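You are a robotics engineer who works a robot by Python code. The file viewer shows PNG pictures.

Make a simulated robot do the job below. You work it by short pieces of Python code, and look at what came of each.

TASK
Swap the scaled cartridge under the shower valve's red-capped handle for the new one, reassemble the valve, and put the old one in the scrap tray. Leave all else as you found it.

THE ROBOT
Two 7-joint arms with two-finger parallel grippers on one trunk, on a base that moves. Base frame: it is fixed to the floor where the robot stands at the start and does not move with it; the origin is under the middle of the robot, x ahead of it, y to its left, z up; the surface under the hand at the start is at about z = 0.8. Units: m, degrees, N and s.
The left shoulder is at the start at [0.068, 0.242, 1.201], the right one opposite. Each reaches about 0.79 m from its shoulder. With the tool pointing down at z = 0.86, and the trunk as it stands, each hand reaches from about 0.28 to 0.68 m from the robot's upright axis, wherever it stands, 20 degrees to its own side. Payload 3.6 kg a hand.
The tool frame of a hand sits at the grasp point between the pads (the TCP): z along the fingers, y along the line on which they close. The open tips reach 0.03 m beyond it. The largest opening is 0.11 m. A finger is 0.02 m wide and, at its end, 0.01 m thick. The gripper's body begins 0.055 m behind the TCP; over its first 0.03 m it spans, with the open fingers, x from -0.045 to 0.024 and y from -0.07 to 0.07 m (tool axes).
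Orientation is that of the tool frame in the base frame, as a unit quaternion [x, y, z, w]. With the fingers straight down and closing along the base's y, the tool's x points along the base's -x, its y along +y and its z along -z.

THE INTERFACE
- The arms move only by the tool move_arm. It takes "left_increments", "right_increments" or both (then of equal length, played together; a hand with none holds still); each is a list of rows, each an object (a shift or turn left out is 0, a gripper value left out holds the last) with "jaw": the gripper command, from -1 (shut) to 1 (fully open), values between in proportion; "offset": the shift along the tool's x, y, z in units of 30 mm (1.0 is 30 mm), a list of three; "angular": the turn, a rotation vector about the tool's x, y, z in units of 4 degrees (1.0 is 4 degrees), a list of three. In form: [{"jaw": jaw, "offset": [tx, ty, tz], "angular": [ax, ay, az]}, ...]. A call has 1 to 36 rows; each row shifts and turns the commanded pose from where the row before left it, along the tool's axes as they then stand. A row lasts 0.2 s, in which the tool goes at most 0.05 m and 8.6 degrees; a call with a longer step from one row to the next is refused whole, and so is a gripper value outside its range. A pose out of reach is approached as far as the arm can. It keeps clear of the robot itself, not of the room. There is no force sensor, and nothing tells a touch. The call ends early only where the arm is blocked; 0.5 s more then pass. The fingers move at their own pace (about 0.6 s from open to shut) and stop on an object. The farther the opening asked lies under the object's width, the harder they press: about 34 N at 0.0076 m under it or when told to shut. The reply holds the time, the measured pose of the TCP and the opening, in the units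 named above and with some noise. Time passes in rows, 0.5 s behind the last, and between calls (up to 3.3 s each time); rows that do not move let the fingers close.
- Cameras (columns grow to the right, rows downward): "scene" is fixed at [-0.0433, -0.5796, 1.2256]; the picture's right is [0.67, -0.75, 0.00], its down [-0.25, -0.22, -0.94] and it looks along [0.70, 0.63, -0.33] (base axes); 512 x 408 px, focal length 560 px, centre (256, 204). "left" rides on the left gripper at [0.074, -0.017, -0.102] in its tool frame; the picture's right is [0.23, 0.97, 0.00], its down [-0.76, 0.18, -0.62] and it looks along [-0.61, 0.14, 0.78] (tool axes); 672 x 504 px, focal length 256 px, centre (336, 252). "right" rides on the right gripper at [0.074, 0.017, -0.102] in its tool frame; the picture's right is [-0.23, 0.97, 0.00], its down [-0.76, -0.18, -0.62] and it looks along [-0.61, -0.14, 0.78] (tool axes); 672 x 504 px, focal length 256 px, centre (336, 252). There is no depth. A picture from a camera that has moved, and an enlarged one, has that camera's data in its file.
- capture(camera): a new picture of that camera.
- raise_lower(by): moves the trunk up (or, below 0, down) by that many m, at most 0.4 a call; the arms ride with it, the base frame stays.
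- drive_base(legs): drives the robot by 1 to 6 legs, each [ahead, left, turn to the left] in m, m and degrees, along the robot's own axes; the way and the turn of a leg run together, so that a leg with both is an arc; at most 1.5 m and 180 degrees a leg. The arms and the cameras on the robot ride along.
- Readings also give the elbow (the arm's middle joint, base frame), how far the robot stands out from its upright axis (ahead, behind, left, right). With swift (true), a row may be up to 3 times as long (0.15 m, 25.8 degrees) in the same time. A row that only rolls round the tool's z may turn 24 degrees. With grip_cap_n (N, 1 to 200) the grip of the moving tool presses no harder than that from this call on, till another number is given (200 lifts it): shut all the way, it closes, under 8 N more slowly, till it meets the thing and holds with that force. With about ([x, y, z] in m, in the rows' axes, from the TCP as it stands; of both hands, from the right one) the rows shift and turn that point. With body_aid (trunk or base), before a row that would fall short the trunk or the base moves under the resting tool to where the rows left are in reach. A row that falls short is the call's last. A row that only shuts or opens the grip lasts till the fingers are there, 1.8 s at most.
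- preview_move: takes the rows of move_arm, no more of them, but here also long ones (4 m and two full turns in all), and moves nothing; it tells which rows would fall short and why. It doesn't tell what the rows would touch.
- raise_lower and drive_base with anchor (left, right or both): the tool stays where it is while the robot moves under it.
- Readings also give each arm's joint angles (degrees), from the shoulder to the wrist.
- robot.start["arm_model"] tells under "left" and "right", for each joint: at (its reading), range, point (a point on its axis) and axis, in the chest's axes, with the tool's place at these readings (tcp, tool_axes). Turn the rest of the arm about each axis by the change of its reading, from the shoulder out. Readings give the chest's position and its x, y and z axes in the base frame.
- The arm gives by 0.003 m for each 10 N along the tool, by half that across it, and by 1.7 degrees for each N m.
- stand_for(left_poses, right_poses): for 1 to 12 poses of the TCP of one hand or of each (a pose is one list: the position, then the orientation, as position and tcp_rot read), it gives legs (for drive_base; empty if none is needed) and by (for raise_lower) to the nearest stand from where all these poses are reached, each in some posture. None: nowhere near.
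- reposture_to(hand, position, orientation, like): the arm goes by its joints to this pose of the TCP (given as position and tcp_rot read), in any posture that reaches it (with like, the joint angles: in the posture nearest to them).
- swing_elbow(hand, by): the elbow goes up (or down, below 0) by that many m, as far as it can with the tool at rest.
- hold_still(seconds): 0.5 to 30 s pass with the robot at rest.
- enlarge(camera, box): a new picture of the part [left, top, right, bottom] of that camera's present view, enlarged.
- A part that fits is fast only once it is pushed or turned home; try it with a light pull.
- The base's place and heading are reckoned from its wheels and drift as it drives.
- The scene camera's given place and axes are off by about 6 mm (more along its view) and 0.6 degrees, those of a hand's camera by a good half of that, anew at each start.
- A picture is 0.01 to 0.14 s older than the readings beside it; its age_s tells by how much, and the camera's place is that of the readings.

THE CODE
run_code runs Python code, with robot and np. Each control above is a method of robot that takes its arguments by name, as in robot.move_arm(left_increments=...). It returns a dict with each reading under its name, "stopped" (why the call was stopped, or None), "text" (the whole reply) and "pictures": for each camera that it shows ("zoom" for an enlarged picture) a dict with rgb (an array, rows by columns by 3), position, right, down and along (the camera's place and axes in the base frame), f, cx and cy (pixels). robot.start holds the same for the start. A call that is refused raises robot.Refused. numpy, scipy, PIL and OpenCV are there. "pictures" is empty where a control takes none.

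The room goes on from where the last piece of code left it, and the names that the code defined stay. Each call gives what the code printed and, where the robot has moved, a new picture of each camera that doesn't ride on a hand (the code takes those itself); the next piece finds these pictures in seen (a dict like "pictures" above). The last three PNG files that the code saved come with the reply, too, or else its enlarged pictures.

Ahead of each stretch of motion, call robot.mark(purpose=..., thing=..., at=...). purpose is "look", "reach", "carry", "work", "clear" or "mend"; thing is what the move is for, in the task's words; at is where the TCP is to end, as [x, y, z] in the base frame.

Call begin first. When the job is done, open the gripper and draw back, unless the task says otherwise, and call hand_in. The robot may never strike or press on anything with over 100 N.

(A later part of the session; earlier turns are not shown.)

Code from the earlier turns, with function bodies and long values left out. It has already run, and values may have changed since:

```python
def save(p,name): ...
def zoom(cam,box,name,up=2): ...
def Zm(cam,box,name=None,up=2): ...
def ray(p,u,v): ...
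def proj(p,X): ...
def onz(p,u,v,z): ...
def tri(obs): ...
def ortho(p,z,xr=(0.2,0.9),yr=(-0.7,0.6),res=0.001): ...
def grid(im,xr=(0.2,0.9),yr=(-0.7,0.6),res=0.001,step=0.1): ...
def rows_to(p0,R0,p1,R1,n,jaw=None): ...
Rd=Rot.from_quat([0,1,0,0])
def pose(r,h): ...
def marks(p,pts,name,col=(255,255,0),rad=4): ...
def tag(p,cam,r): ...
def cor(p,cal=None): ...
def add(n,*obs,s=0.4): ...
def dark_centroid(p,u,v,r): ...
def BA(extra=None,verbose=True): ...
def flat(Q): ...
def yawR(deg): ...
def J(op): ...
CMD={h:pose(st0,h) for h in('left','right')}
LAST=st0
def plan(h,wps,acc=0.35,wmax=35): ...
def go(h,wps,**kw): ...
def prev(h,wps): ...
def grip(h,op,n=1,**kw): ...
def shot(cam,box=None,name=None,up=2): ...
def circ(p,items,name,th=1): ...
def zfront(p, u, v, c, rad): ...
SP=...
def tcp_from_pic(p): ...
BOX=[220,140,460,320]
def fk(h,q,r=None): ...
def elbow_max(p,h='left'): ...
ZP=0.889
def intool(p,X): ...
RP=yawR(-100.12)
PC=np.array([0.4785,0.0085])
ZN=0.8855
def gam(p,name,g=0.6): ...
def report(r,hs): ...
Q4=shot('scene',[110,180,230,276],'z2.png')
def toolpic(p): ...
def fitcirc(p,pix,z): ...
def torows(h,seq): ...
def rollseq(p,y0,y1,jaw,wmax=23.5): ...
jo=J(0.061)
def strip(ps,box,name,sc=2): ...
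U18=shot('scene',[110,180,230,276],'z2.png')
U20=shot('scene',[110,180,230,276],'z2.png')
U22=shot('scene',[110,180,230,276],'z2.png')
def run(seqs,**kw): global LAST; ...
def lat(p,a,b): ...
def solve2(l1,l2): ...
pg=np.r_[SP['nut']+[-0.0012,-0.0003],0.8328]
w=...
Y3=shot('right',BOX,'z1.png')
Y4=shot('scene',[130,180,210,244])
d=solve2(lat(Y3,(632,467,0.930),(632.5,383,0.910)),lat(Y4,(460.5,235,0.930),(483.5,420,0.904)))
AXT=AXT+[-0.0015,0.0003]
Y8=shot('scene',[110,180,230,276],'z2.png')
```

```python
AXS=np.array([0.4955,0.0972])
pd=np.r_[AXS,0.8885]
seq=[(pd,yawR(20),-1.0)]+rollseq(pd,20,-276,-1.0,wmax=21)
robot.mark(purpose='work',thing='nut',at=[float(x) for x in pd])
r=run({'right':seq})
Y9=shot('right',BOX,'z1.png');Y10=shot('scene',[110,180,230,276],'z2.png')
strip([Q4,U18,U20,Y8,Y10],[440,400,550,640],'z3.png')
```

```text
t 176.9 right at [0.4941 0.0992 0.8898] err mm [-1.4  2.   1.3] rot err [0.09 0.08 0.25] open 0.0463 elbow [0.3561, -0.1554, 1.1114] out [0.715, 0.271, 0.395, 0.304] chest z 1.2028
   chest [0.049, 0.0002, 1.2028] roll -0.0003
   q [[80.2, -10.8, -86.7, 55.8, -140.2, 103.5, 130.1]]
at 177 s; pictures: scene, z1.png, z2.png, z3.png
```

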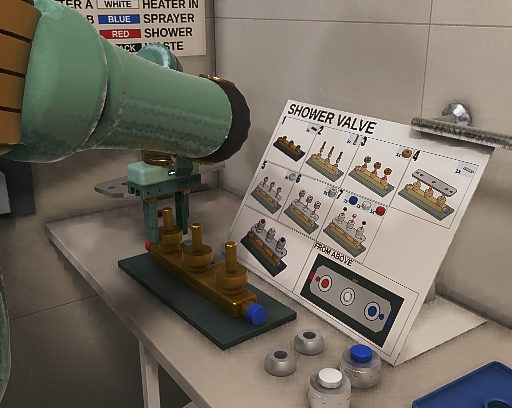

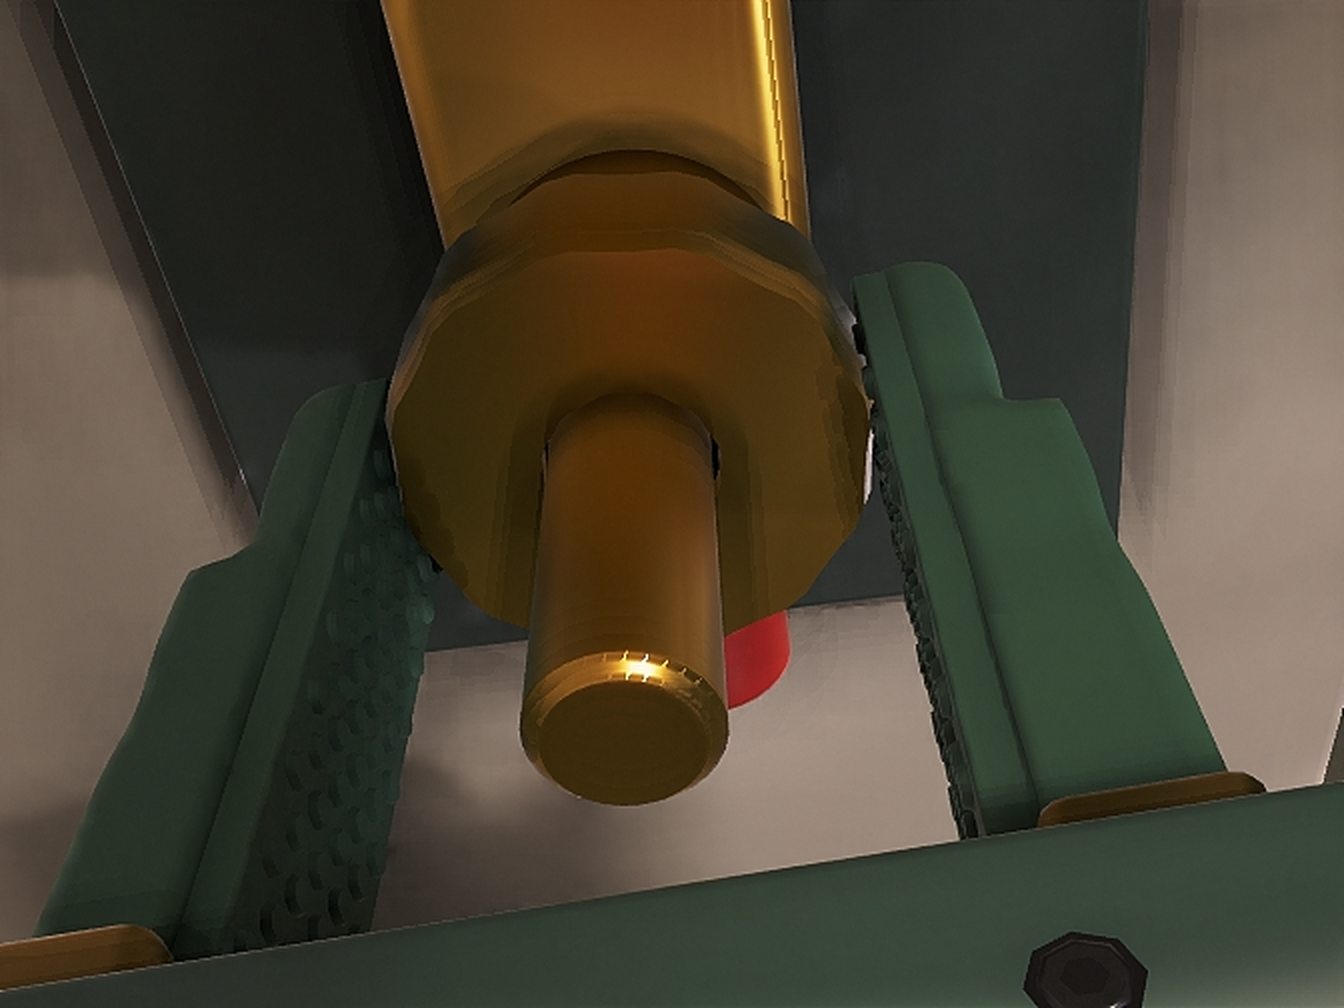

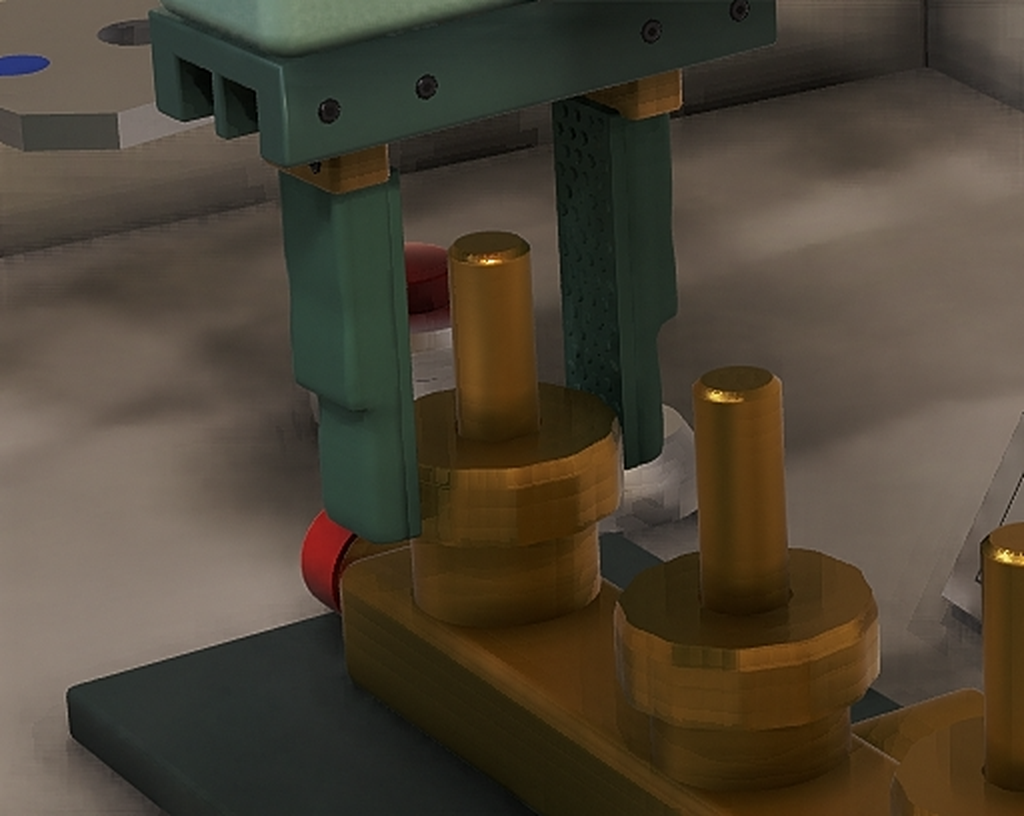

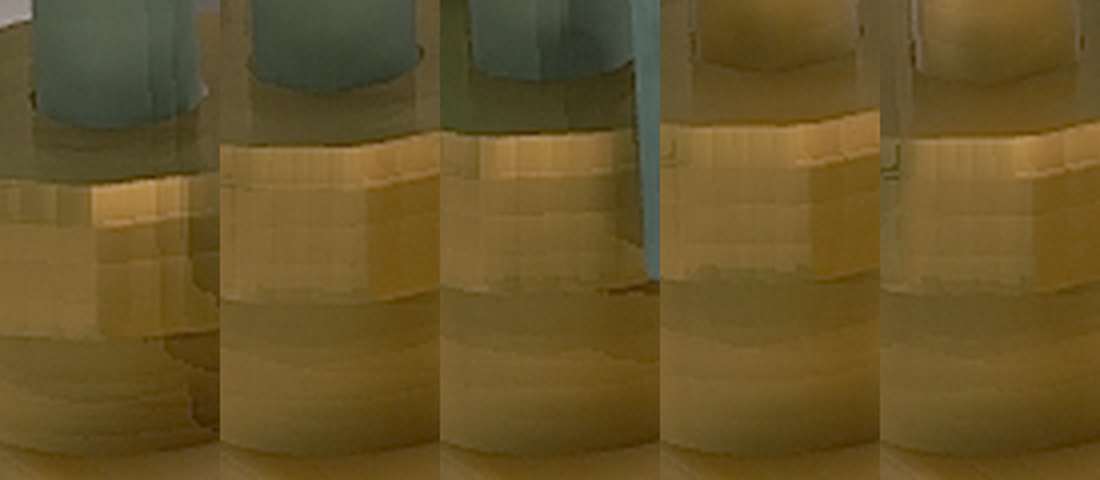

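```python
YS=[]
def stroke_in(zn,y1=-276,press=0.002,wmax=22):
    pn=np.r_[AXS,zn];y0=-276
    seq=[(CMD['right'][0],CMD['right'][1],jo),(pn,yawR(y0+6),jo)]+rollseq(pn,y0+6,24,jo)
    robot.mark(purpose='work',thing='nut',at=[float(x) for x in pn])
    run({'right':seq})
    pd=pn-[0,0,press]
    seq=[(pn,CMD['right'][1],-1.0),(pd,yawR(20),-1.0)]+rollseq(pd,20,y1,-1.0,wmax=wmax)
    run({'right':seq})
    YS.append(shot('scene',[110,180,230,276]))
for k in range(3):
    stroke_in(ZN+0.0047-0.00125*k)
    if abs(np.degrees((pose(LAST,'right')[1]*CMD['right'][1].inv()).as_rotvec())[2])>1: break
Y11=shot('right',BOX,'z1.png')
strip([Y10]+YS+[Q4],[440,400,550,640],'z3.png')
```

```text
t 181.0 right at [0.4943 0.0978 0.8903] err mm [-1.2  0.6  0.1] rot err [-0.07  0.34  0.01] open 0.0609 elbow [0.3663, -0.1462, 1.175] out [0.715, 0.271, 0.394, 0.306] chest z 1.2015
   chest [0.0484, -0.0003, 1.2015] roll -0.0001
   q [[94.8, -13.2, -112.9, 55.8, -103.2, 83.1, -160.2]]
t 185.2 right at [0.4943 0.0998 0.8894] err mm [-1.2  2.6  1.2] rot err [0.09 0.24 0.16] open 0.0463 elbow [0.3555, -0.1505, 1.1139] out [0.715, 0.271, 0.394, 0.304] chest z 1.2034
   chest [0.0477, -0.0007, 1.2034] roll 0.0
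   q [[80.4, -11.0, -87.7, 55.2, -138.9, 102.5, 130.6]]
t 189.2 right at [0.4948 0.1002 0.889 ] err mm [-0.7  3.   0. ] rot err [ 0.16 -0.2   0.13] open 0.061 elbow [0.3623, -0.1437, 1.1715] out [0.715, 0.271, 0.394, 0.306] chest z 1.202
   chest [0.0496, -0.0006, 1.202] roll 0.0
   q [[94.8, -13.5, -113.4, 55.6, -102.8, 82.5, -160.1]]
t 193.4 right at [0.4937 0.0981 0.8878] err mm [-1.8  0.9  0.9] rot err [ 0.16 -0.01 -0.32] open 0.046 elbow [0.3545, -0.1552, 1.1148] out [0.715, 0.271, 0.394, 0.304] chest z 1.2031
   chest [0.0482, -0.0002, 1.2031] roll -0.0001
   q [[80.7, -10.9, -88.6, 55.4, -137.8, 101.7, 131.5]]
t 197.5 right at [0.4943 0.0973 0.8869] err mm [-1.2  0.1 -0.8] rot err [ 0.16 -0.2   0.24] open 0.0612 elbow [0.3638, -0.1428, 1.1731] out [0.715, 0.271, 0.394, 0.306] chest z 1.2019
   chest [0.0489, -0.0008, 1.2019] roll -0.0002
   q [[94.7, -13.4, -113.6, 55.6, -102.6, 82.2, -160.2]]
t 201.9 right at [0.4938 0.0975 0.8859] err mm [-1.7  0.3  0.2] rot err [0.09 0.08 0.16] open 0.0461 elbow [0.3594, -0.1522, 1.1168] out [0.715, 0.271, 0.395, 0.304] chest z 1.2022
   chest [0.0487, -0.0005, 1.2022] roll -0.0004
   q [[81.6, -10.8, -90.1, 55.5, -135.6, 100.4, 132.1]]
at 202 s; pictures: scene, z1.png, z3.png
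```

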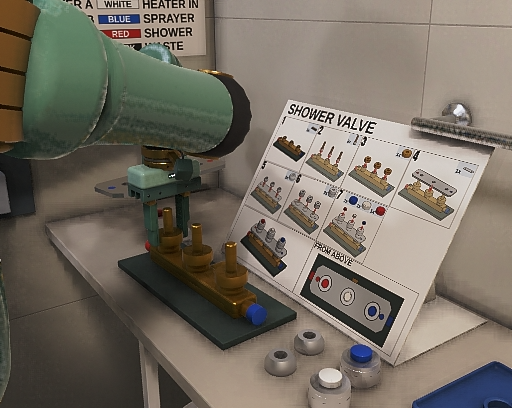

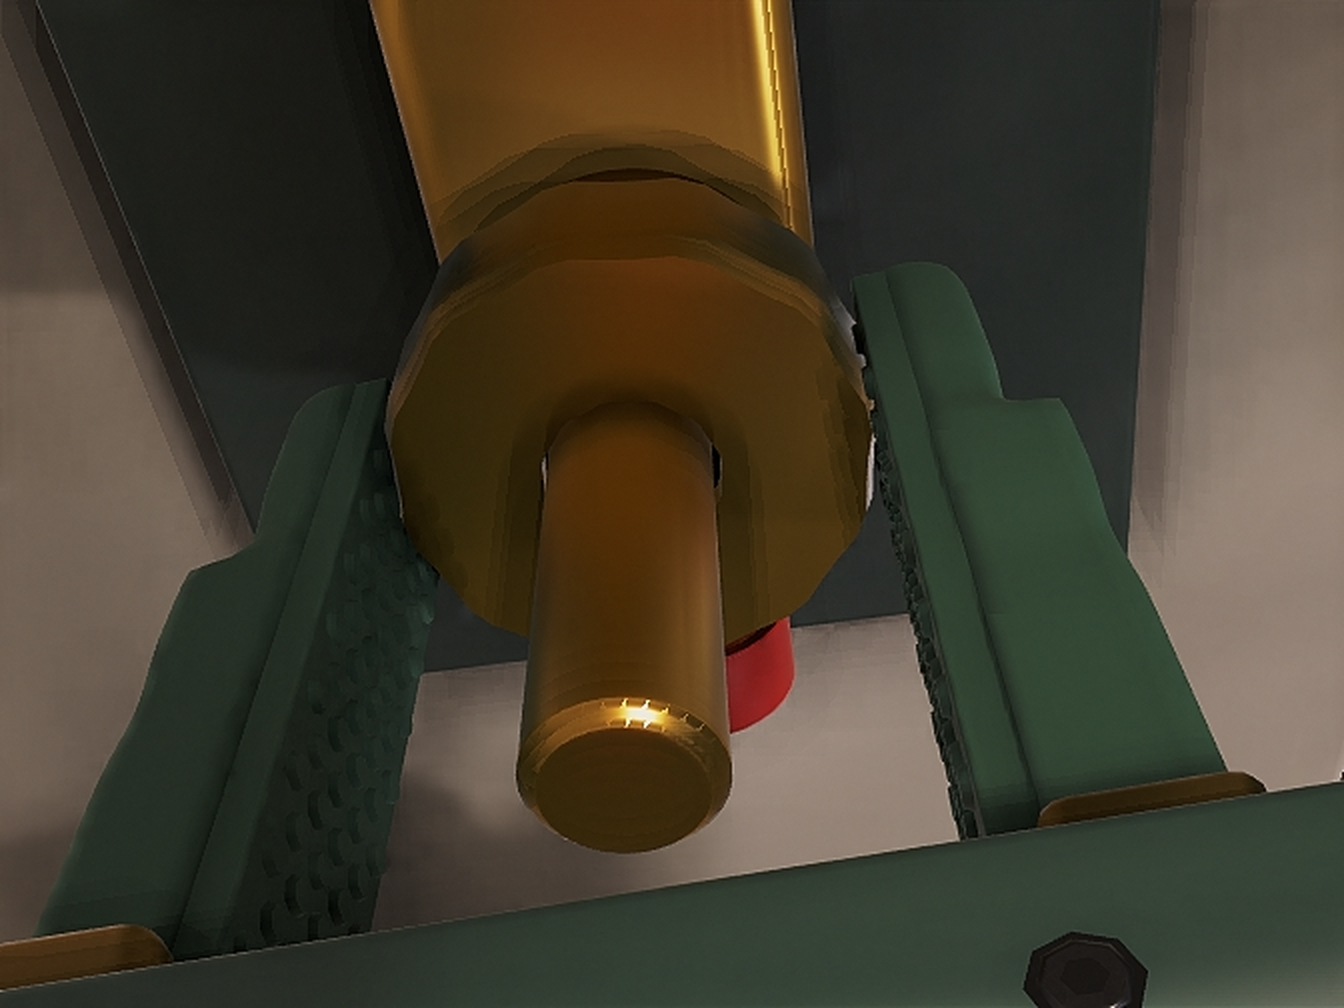

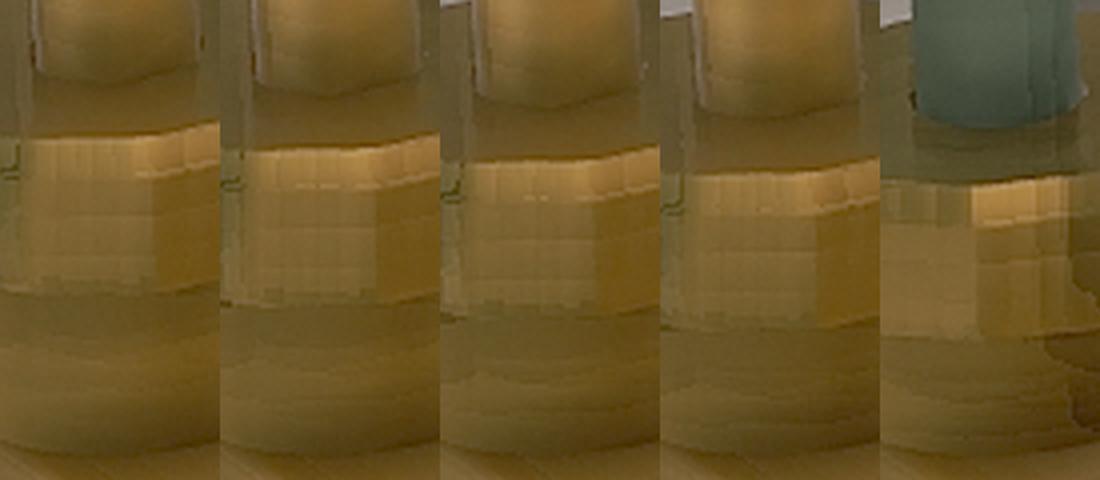

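```python
stroke_in(ZN+0.001,y1=-181,press=0.0018)
def yawerr(): return np.degrees((pose(LAST,'right')[1]*CMD['right'][1].inv()).as_rotvec())[2]
print(yawerr())
yw=-181
Y12=shot('right',BOX,'z1.png')
strip([YS[-2],YS[-1],Q4],[440,400,550,640],'z3.png')
```

```text
t 206.0 right at [0.4947 0.0985 0.8858] err mm [-0.8  1.3 -0.7] rot err [-0.02  0.11  0.13] open 0.0608 elbow [0.3657, -0.1405, 1.1729] out [0.715, 0.271, 0.394, 0.306] chest z 1.2033
   chest [0.049, -0.0002, 1.2033] roll 0.0
   q [[94.2, -13.6, -113.4, 54.9, -103.0, 82.6, -160.7]]
t 209.2 right at [0.4937 0.0963 0.8846] err mm [-1.8 -0.9 -0.1] rot err [-0.11  0.23  0.2 ] open 0.0459 elbow [0.3574, -0.1513, 1.1384] out [0.714, 0.271, 0.394, 0.305] chest z 1.204
   chest [0.0474, 0.0015, 1.204] roll 0.0
   q [[86.5, -11.3, -99.6, 55.1, -122.5, 93.0, 40.8]]
0.19787185829658133
at 209 s; pictures: scene, z1.png, z3.png
```

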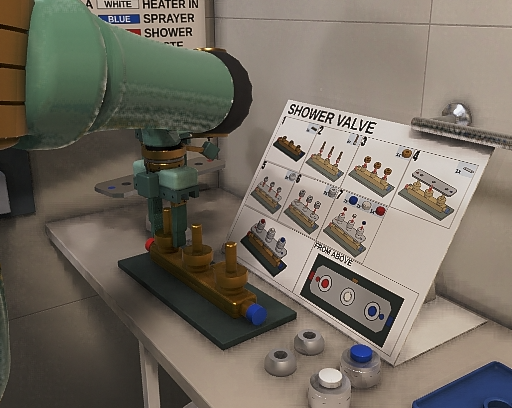

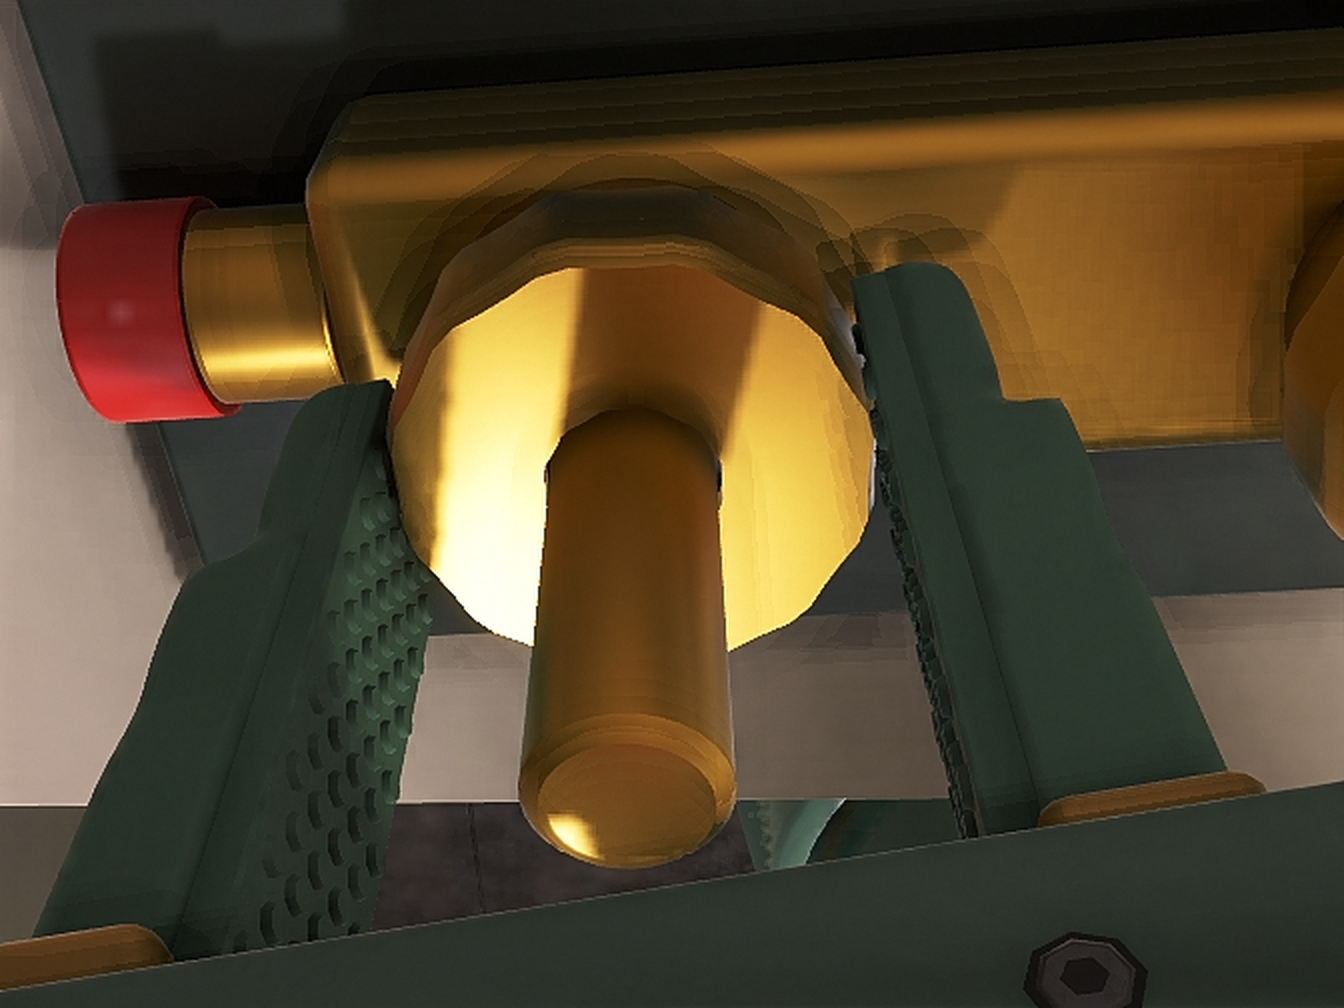

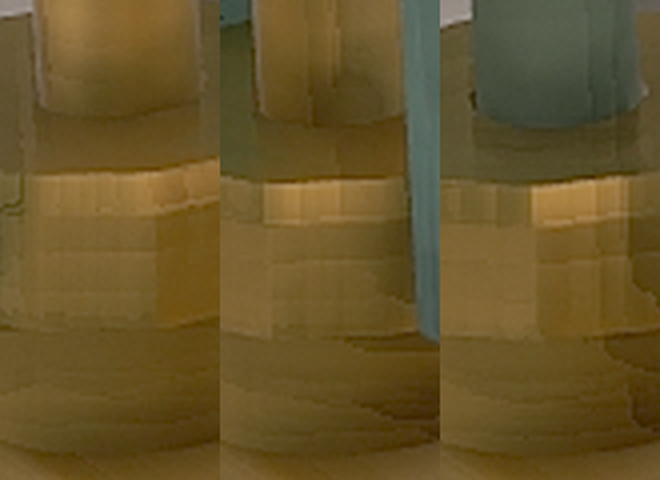

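```python
pd=CMD['right'][0].copy()
for k in range(6):
    r=run({'right':[(pd,yawR(yw-7),-1.0),(pd,yawR(yw-14),-1.0)]});yw-=14
    print(yw,'lag',yawerr())
    if yawerr()>0.7 or r['right_opening']>0.0467: break
Y13=shot('right',BOX,'z1.png');Y14=shot('scene',[110,180,230,276],'z2.png')
strip([YS[-1],Y14,Q4],[440,400,550,640],'z3.png')
```

```text
t 210.0 right at [0.4938 0.0965 0.8846] err mm [-1.7 -0.7 -0.1] rot err [-0.07  0.36  0.05] open 0.0459 elbow [0.3623, -0.1529, 1.1389] out [0.715, 0.271, 0.394, 0.305] chest z 1.204
   chest [0.0476, 0.0014, 1.204] roll 0.0001
   q [[85.8, -11.3, -98.4, 55.0, -124.1, 94.0, 54.6]]
-195 lag 0.05315436926069465
t 210.7 right at [0.4938 0.0966 0.8845] err mm [-1.7 -0.6 -0.2] rot err [0.06 0.22 0.4 ] open 0.0459 elbow [0.3611, -0.1557, 1.1336] out [0.715, 0.271, 0.394, 0.304] chest z 1.2039
   chest [0.0478, 0.0015, 1.2039] roll 0.0
   q [[85.2, -11.2, -97.2, 55.1, -125.8, 94.8, 67.8]]
-209 lag 0.39944456901979053
t 211.4 right at [0.4939 0.0968 0.8845] err mm [-1.6 -0.4 -0.2] rot err [0.08 0.21 0.08] open 0.0459 elbow [0.3583, -0.1557, 1.1332] out [0.715, 0.271, 0.394, 0.305] chest z 1.2039
   chest [0.0478, 0.0014, 1.2039] roll 0.0001
   q [[84.5, -11.2, -96.0, 55.0, -127.6, 95.8, 81.5]]
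-223 lag 0.07787272954871385
t 212.1 right at [0.4939 0.0969 0.8852] err mm [-1.6 -0.3  0.5] rot err [0.05 0.1  0.54] open 0.0459 elbow [0.3589, -0.1528, 1.1271] out [0.715, 0.271, 0.394, 0.304] chest z 1.204
   chest [0.0479, 0.0016, 1.204] roll 0.0
   q [[83.8, -11.1, -94.7, 55.1, -129.4, 96.8, 94.7]]
-237 lag 0.5381961618069749
t 212.8 right at [0.4941 0.0969 0.8852] err mm [-1.4 -0.3  0.5] rot err [0.13 0.19 0.22] open 0.0459 elbow [0.3563, -0.1527, 1.1244] out [0.715, 0.271, 0.394, 0.304] chest z 1.2039
   chest [0.0477, 0.0018, 1.2039] roll -0.0002
   q [[82.9, -11.0, -93.2, 55.1, -131.4, 97.8, 108.2]]
-251 lag 0.21778468358171965
t 213.5 right at [0.4942 0.097  0.8852] err mm [-1.3 -0.2  0.5] rot err [0.08 0.08 0.43] open 0.0459 elbow [0.3562, -0.1523, 1.1199] out [0.715, 0.271, 0.394, 0.304] chest z 1.2039
   chest [0.0478, 0.0015, 1.2039] roll 0.0
   q [[82.2, -11.1, -91.8, 54.9, -133.5, 99.0, 121.4]]
-265 lag 0.42950317139044797
at 214 s; pictures: scene, z1.png, z2.png, z3.png
```

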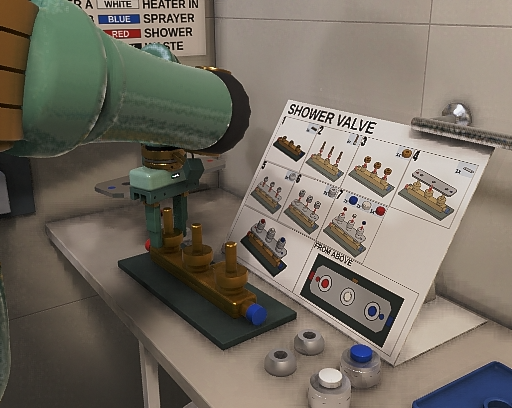

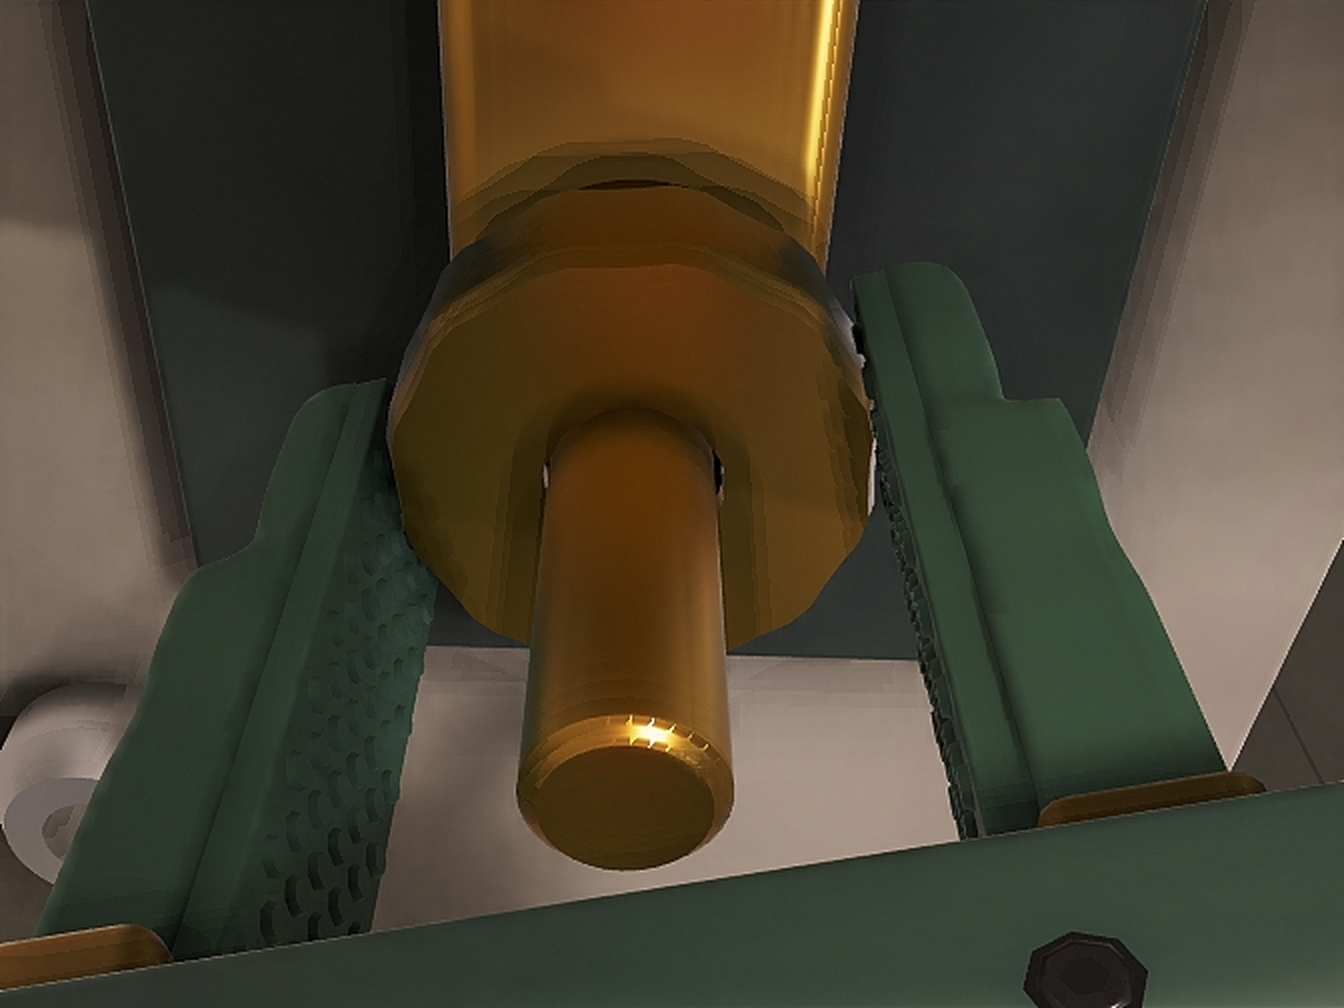

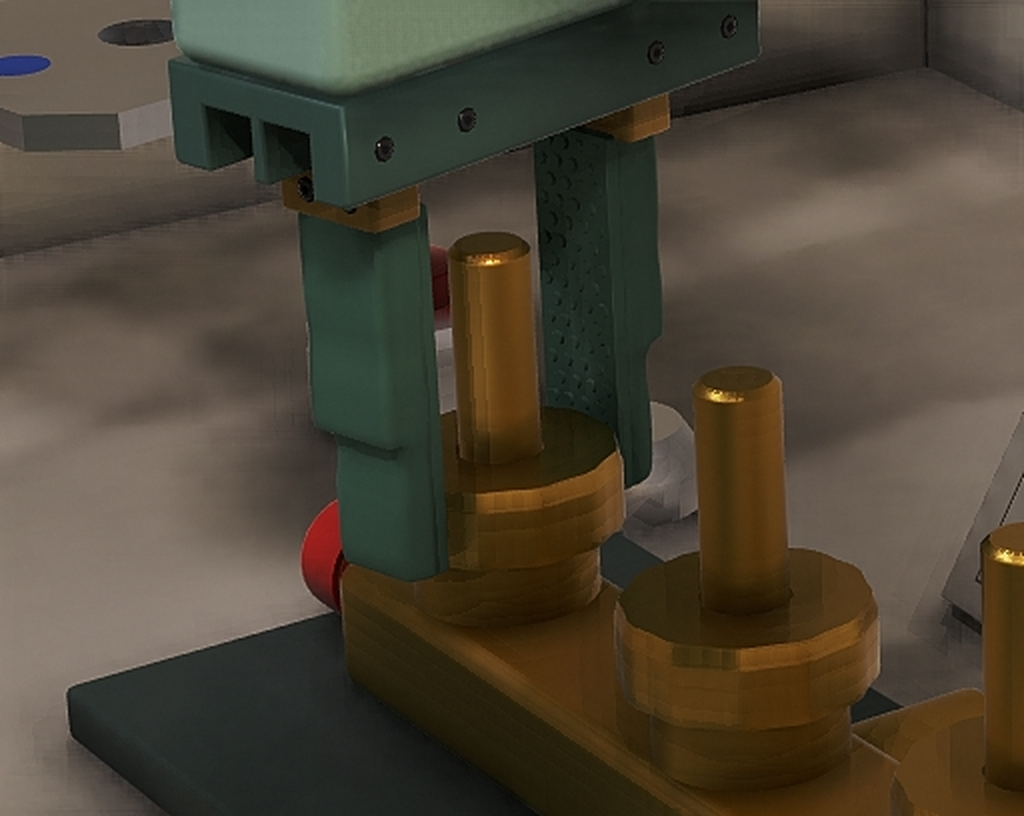

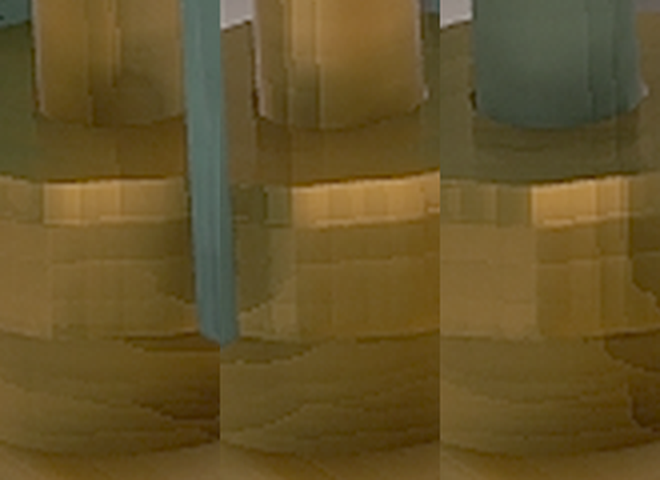

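```python
for k in range(3):
    r=run({'right':[(pd,yawR(yw-7),-1.0),(pd,yawR(yw-14),-1.0)]});yw-=14
    print(yw,'lag',yawerr())
    if yawerr()>0.9 or r['right_opening']>0.0467: break
Y15=shot('right',BOX,'z1.png');Y16=shot('scene',[110,180,230,276],'z2.png')
strip([YS[-1],Y14,Y16,Q4],[440,400,550,640],'z3.png',3)
```

```text
t 214.3 right at [0.4944 0.097  0.8851] err mm [-1.1 -0.2  0.4] rot err [ 0.  -0.   0.4] open 0.0459 elbow [0.3569, -0.1548, 1.1187] out [0.715, 0.271, 0.394, 0.304] chest z 1.2039
   chest [0.0479, 0.0015, 1.2039] roll 0.0
   q [[81.3, -11.1, -90.3, 54.8, -135.6, 100.2, 134.6]]
-279 lag 0.4014896049525256
t 215.0 right at [0.4936 0.0968 0.8845] err mm [-1.9 -0.4 -0.2] rot err [-0.13  0.19  0.73] open 0.0459 elbow [0.3528, -0.1516, 1.1142] out [0.715, 0.271, 0.394, 0.304] chest z 1.2039
   chest [0.0479, 0.0015, 1.2039] roll 0.0
   q [[80.5, -11.1, -88.8, 54.8, -137.7, 101.3, 147.4]]
-293 lag 0.729885253067659
t 215.7 right at [0.4937 0.0968 0.8845] err mm [-1.8 -0.4 -0.2] rot err [-0.05  0.1   0.9 ] open 0.0459 elbow [0.3505, -0.1541, 1.1047] out [0.715, 0.271, 0.394, 0.304] chest z 1.2019
   chest [0.0492, 0.0005, 1.2019] roll -0.0002
   q [[78.8, -11.0, -85.6, 55.1, -142.2, 103.8, 159.7]]
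-307 lag 0.8991613733291363
at 216 s; pictures: scene, z1.png, z2.png, z3.png
```

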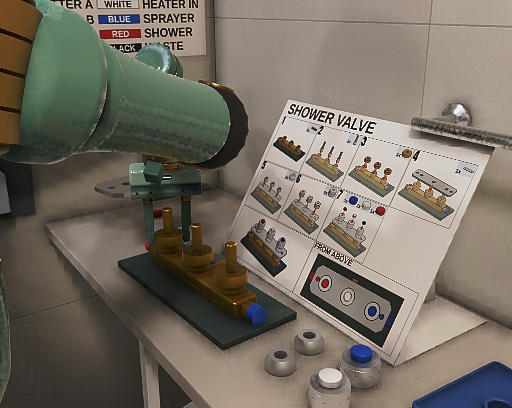

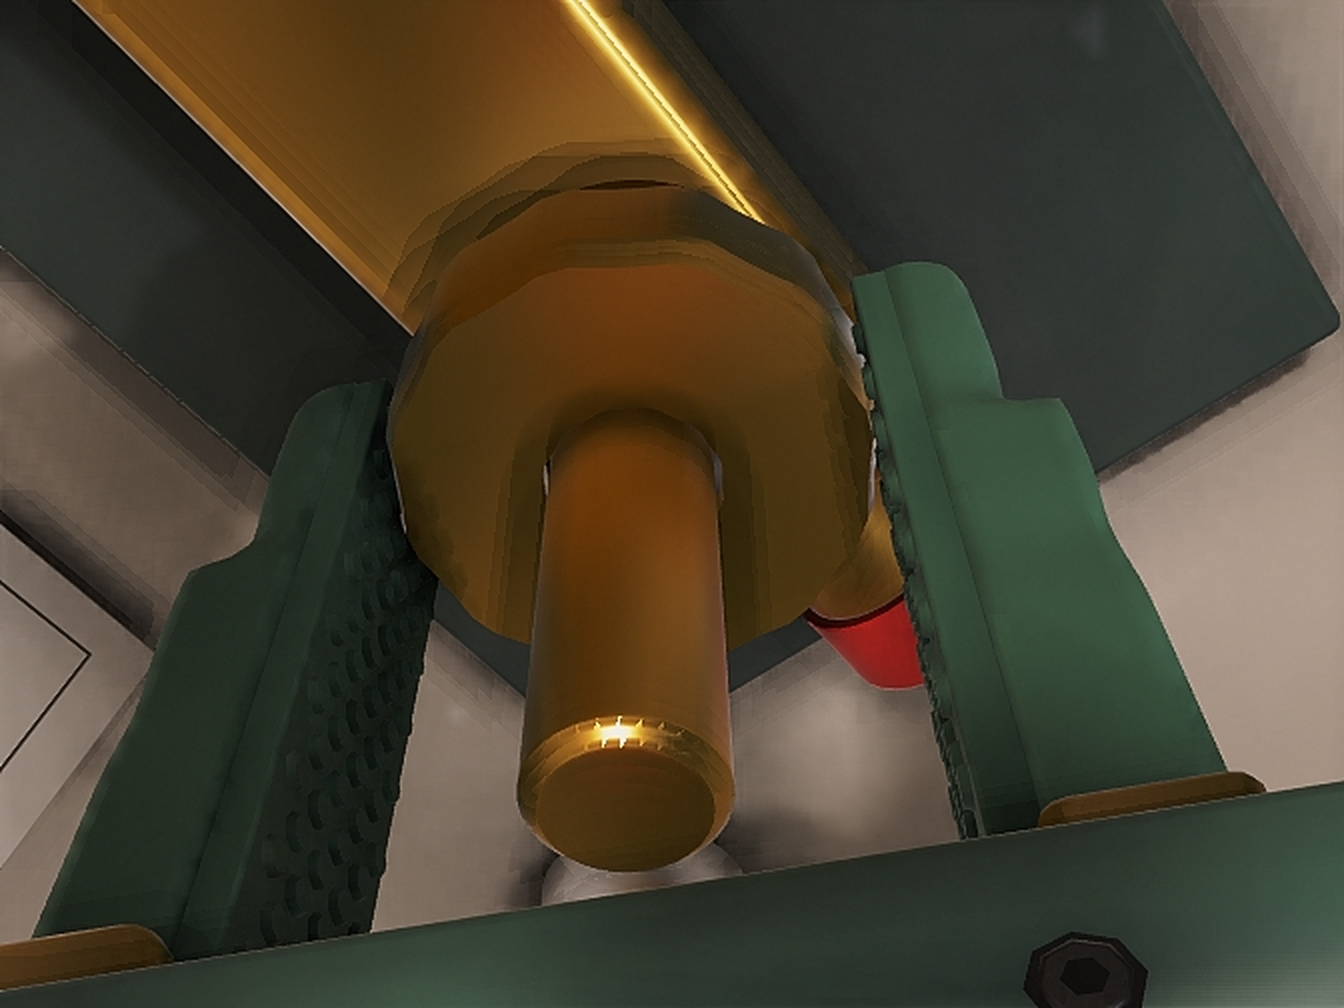

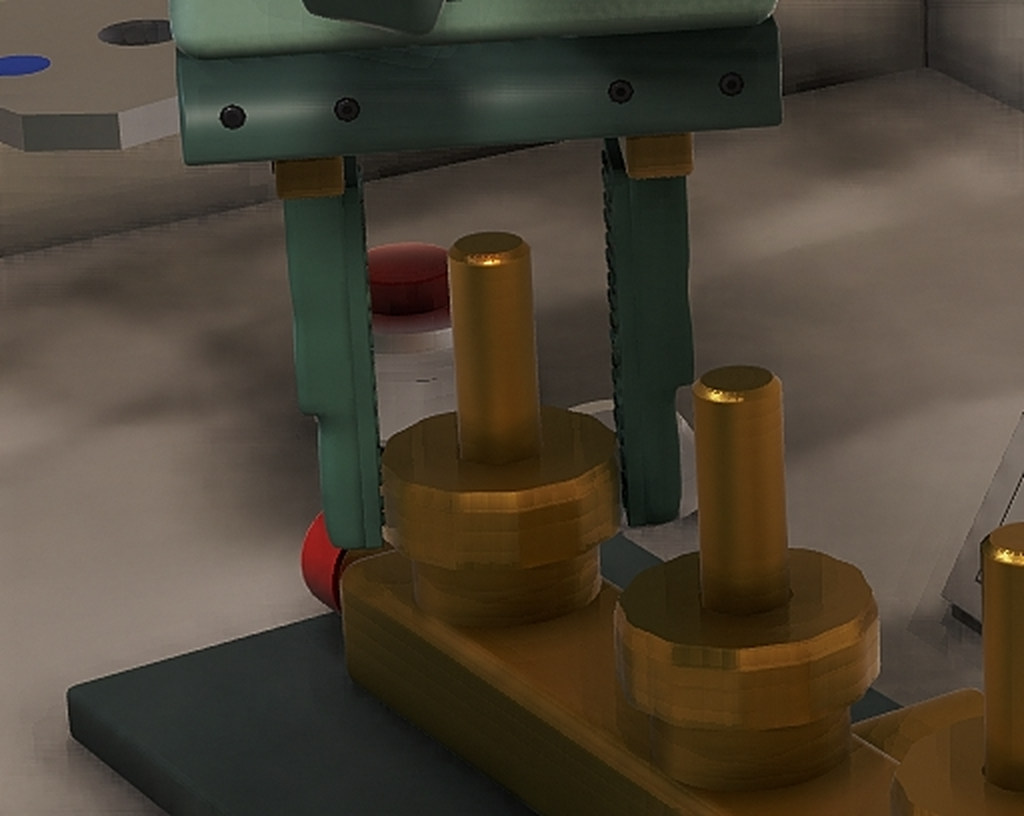

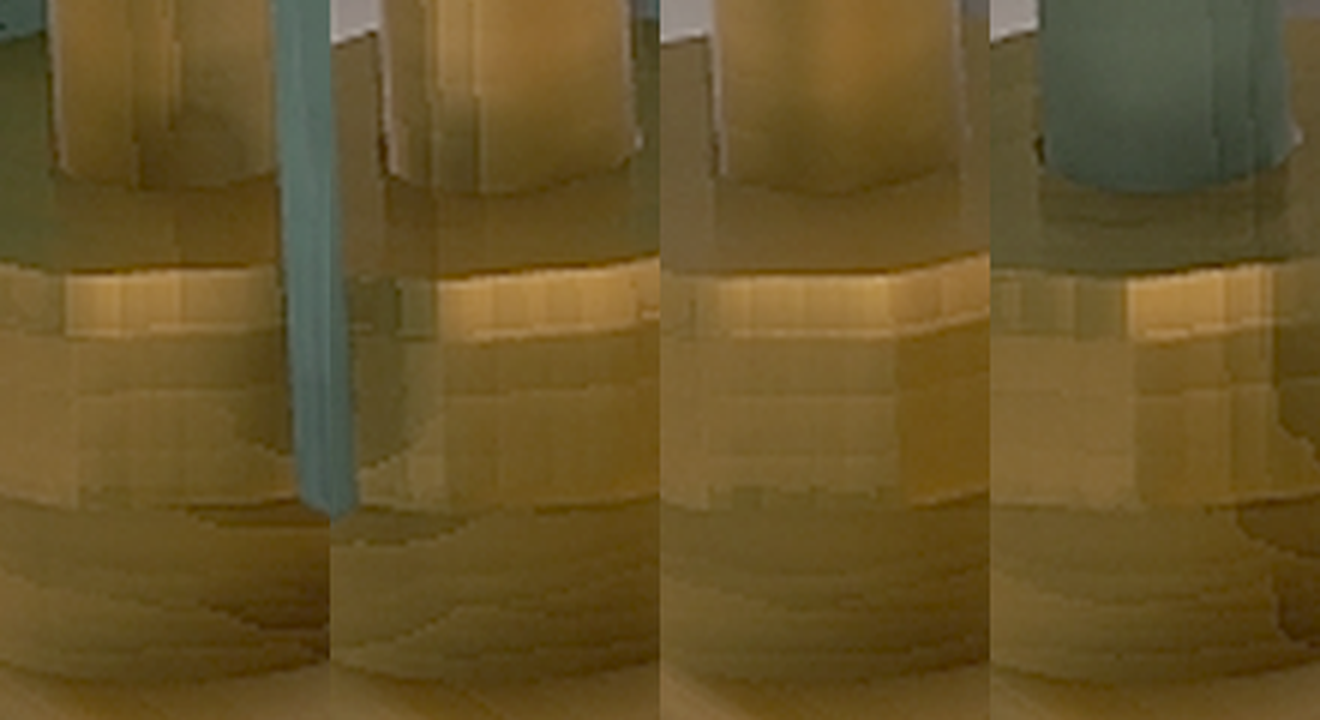

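```python
robot.mark(purpose='clear',thing='nut',at=[*map(float,AXS),0.96])
r=grip('right',0.061)
w=[dict(p=[*AXS,0.945],v=0.06),dict(p=[*AXS,0.972],v=0.1,b=0.025),dict(p=[*SP['sW'],0.96],v=0.1,b=0.04,op=0.058),dict(p=[*SP['sW'],0.895],v=0.08)]
s0=plan('right',w);N=36
pts=np.array([CMD['right'][0]]+[s[0] for s in s0]);tt=np.linspace(0,1,len(pts));ti=np.linspace(0,1,N+1)[1:]
wts=np.minimum(1,np.minimum(np.arange(N)+1,N-np.arange(N))/2.0);ys=-307+np.cumsum(wts)/wts.sum()*292
seq=[(np.array([np.interp(t,tt,pts[:,k]) for k in range(3)]),yawR(y),J(0.061-0.003*t)) for t,y in zip(ti,ys)]
print(len(s0),np.diff(ys).max(),robot.preview_move(right_increments=torows('right',seq))['text'])
robot.mark(purpose='reach',thing='sleeve for the middle stem',at=[*map(float,SP['sW']),0.833])
r=run({'right':seq})
Z1=shot('right',[220,60,460,240],'z1.png');Z2=shot('scene',[110,180,230,276],'z2.png')
```

```text
t 216.2 right at [0.4956 0.0971 0.8831] err mm [ 0.1 -0.1 -1.6] rot err [-0.05  0.1  -0.28] open 0.0611 elbow [0.3494, -0.1538, 1.106] out [0.715, 0.271, 0.394, 0.304] chest z 1.2019
   chest [0.0494, 0.0004, 1.2019] roll -0.0002
   q [[78.7, -10.9, -85.5, 55.2, -142.4, 103.9, 160.7]]
27 8.342857142857156 every row is in reach
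t 223.8 right at [ 0.4077 -0.2134  0.8962] err mm [-2.3  1.6  1.2] rot err [ 0.04  0.34 -0.06] open 0.0586 elbow [0.3053, -0.4484, 1.2236] out [0.715, 0.271, 0.394, 0.519] chest z 1.204
   chest [0.048, 0.0002, 1.204] roll -0.0001
   q [[107.3, 44.9, -125.3, 117.7, -117.4, 72.8, -112.9]]
at 224 s; pictures: scene, z1.png, z2.png
```

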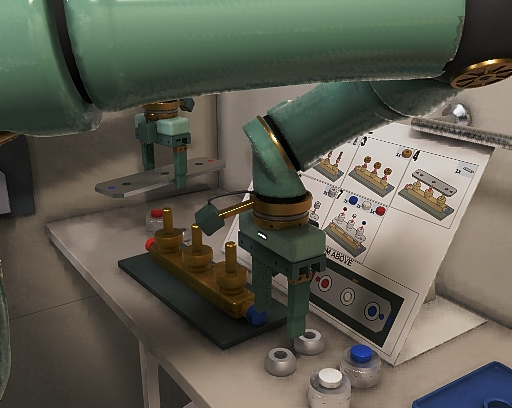

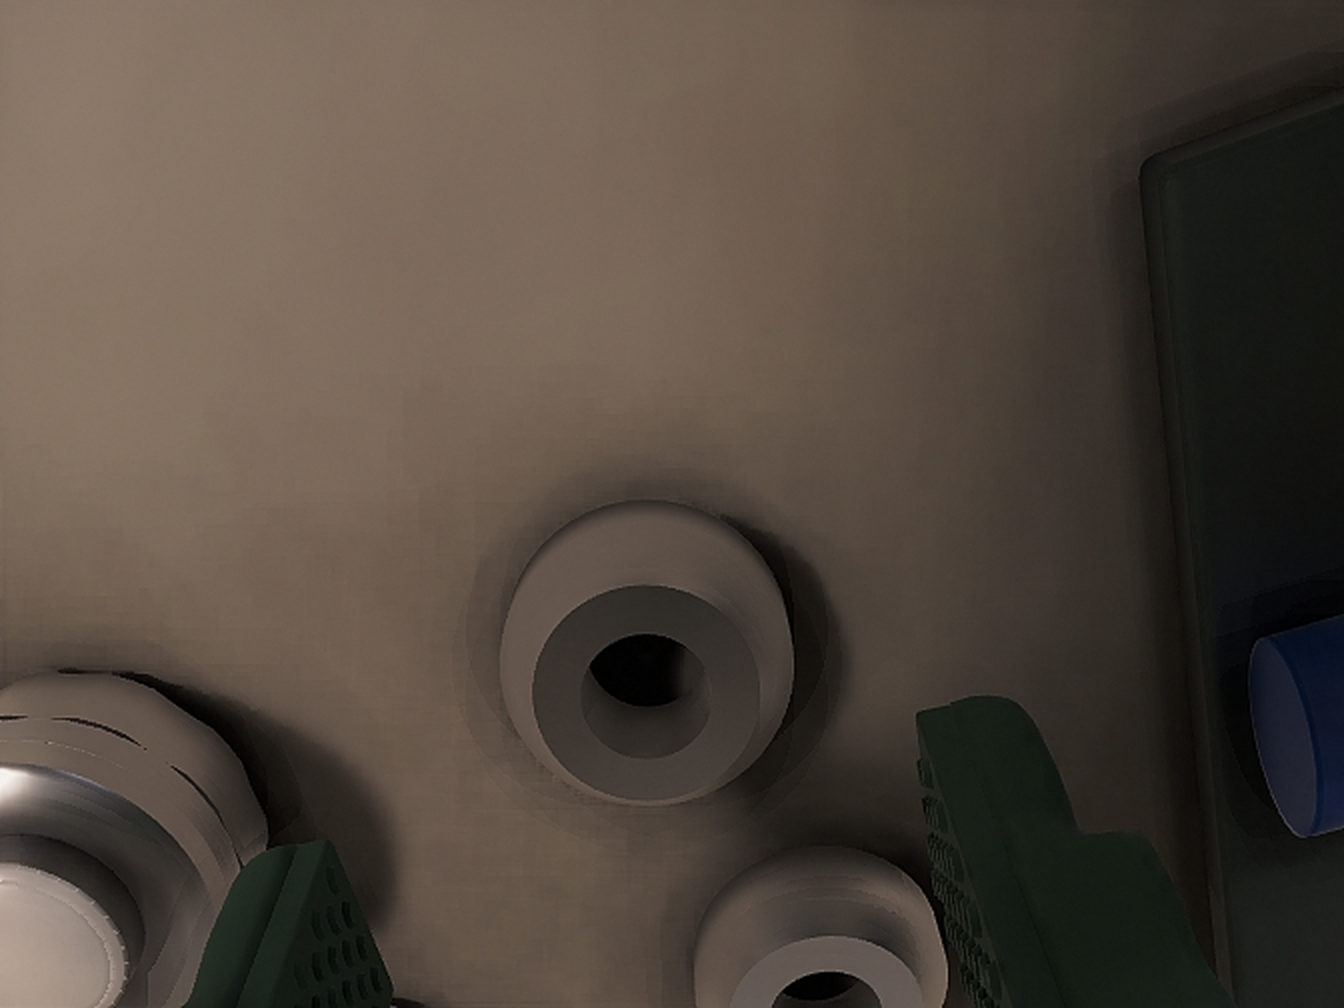

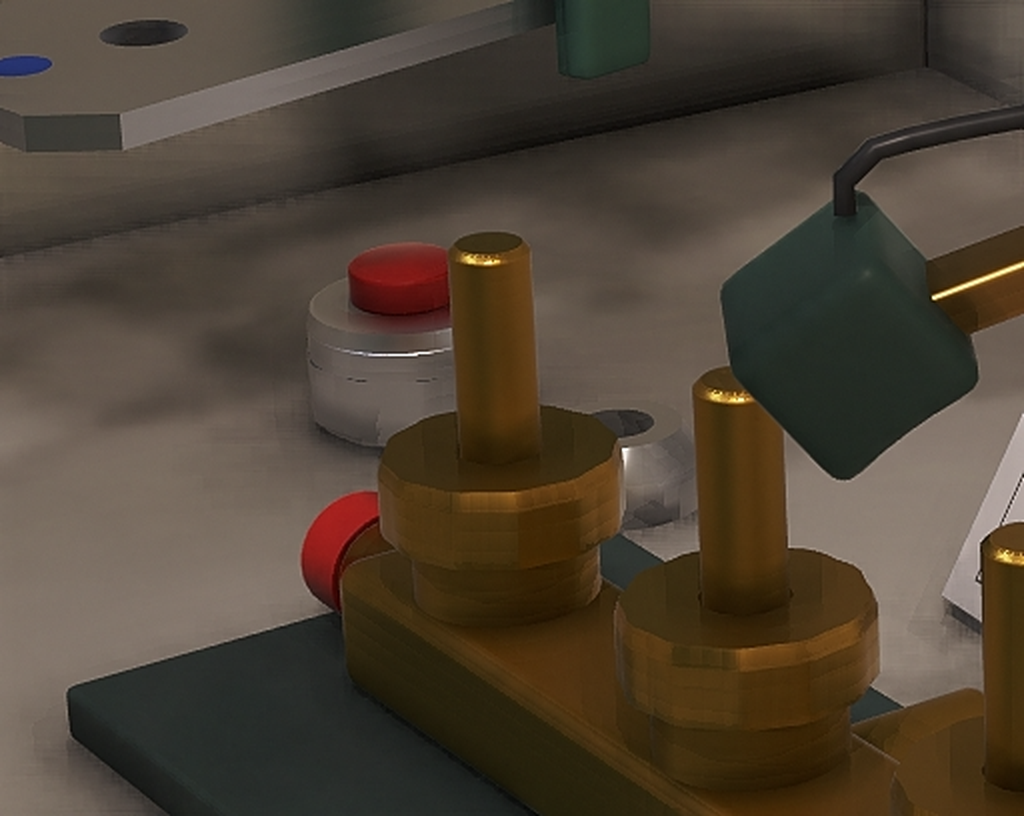

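```python
r=go('right',[dict(p=[*SP['sW'],0.86],R=Rd,v=0.08,op=0.057),dict(p=[*SP['sW'],0.8335],v=0.05)])
Z3=shot('right',BOX,'z3.png')
w=[dict(p=[0.578,0.195,0.958],v=0.12,R=yawR(-155),b=0.035),dict(p=[0.51,0.09,0.966],v=0.13,R=yawR(-112),b=0.035),dict(p=[*PC,0.962],v=0.1,R=RP,b=0.012),dict(p=[*PC,0.937],v=0.04)]
seq=plan('left',w,wmax=32,acc=0.3)
print(len(seq),robot.preview_move(left_increments=torows('left',seq))['text'])
robot.mark(purpose='carry',thing='cover plate',at=[*map(float,PC),ZP])
r=run({'left':seq})
Z4=shot('left',[212,0,500,330],'z1.png');Z5=shot('scene',[125,170,285,298],'z2.png')
```

```text
t 225.4 right at [ 0.4083 -0.2148  0.8331] err mm [-1.7  0.2 -0.4] rot err [-0.23  0.11 -0.34] open 0.0577 elbow [0.3185, -0.4315, 1.1903] out [0.715, 0.271, 0.394, 0.507] chest z 1.2037
   chest [0.0481, 0.0001, 1.2037] roll 0.0
   q [[98.8, 41.7, -127.1, 111.8, -122.4, 66.2, -123.6]]
20 every row is in reach
t 229.7 left at [0.4783 0.0073 0.9382] err mm [-0.2 -1.2  1.2] rot err [ 0.16 -0.01 -0.02] open 0.0838 elbow [0.3544, 0.2659, 1.0765] out [0.537, 0.271, 0.332, 0.508] chest z 1.2036
   chest [0.0494, -0.0007, 1.2036] roll 0.0001
   q [[72.2, 9.1, -69.6, 86.5, 109.7, -129.4, 16.1]]
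at 230 s; pictures: scene, z3.png, z1.png, z2.png
```

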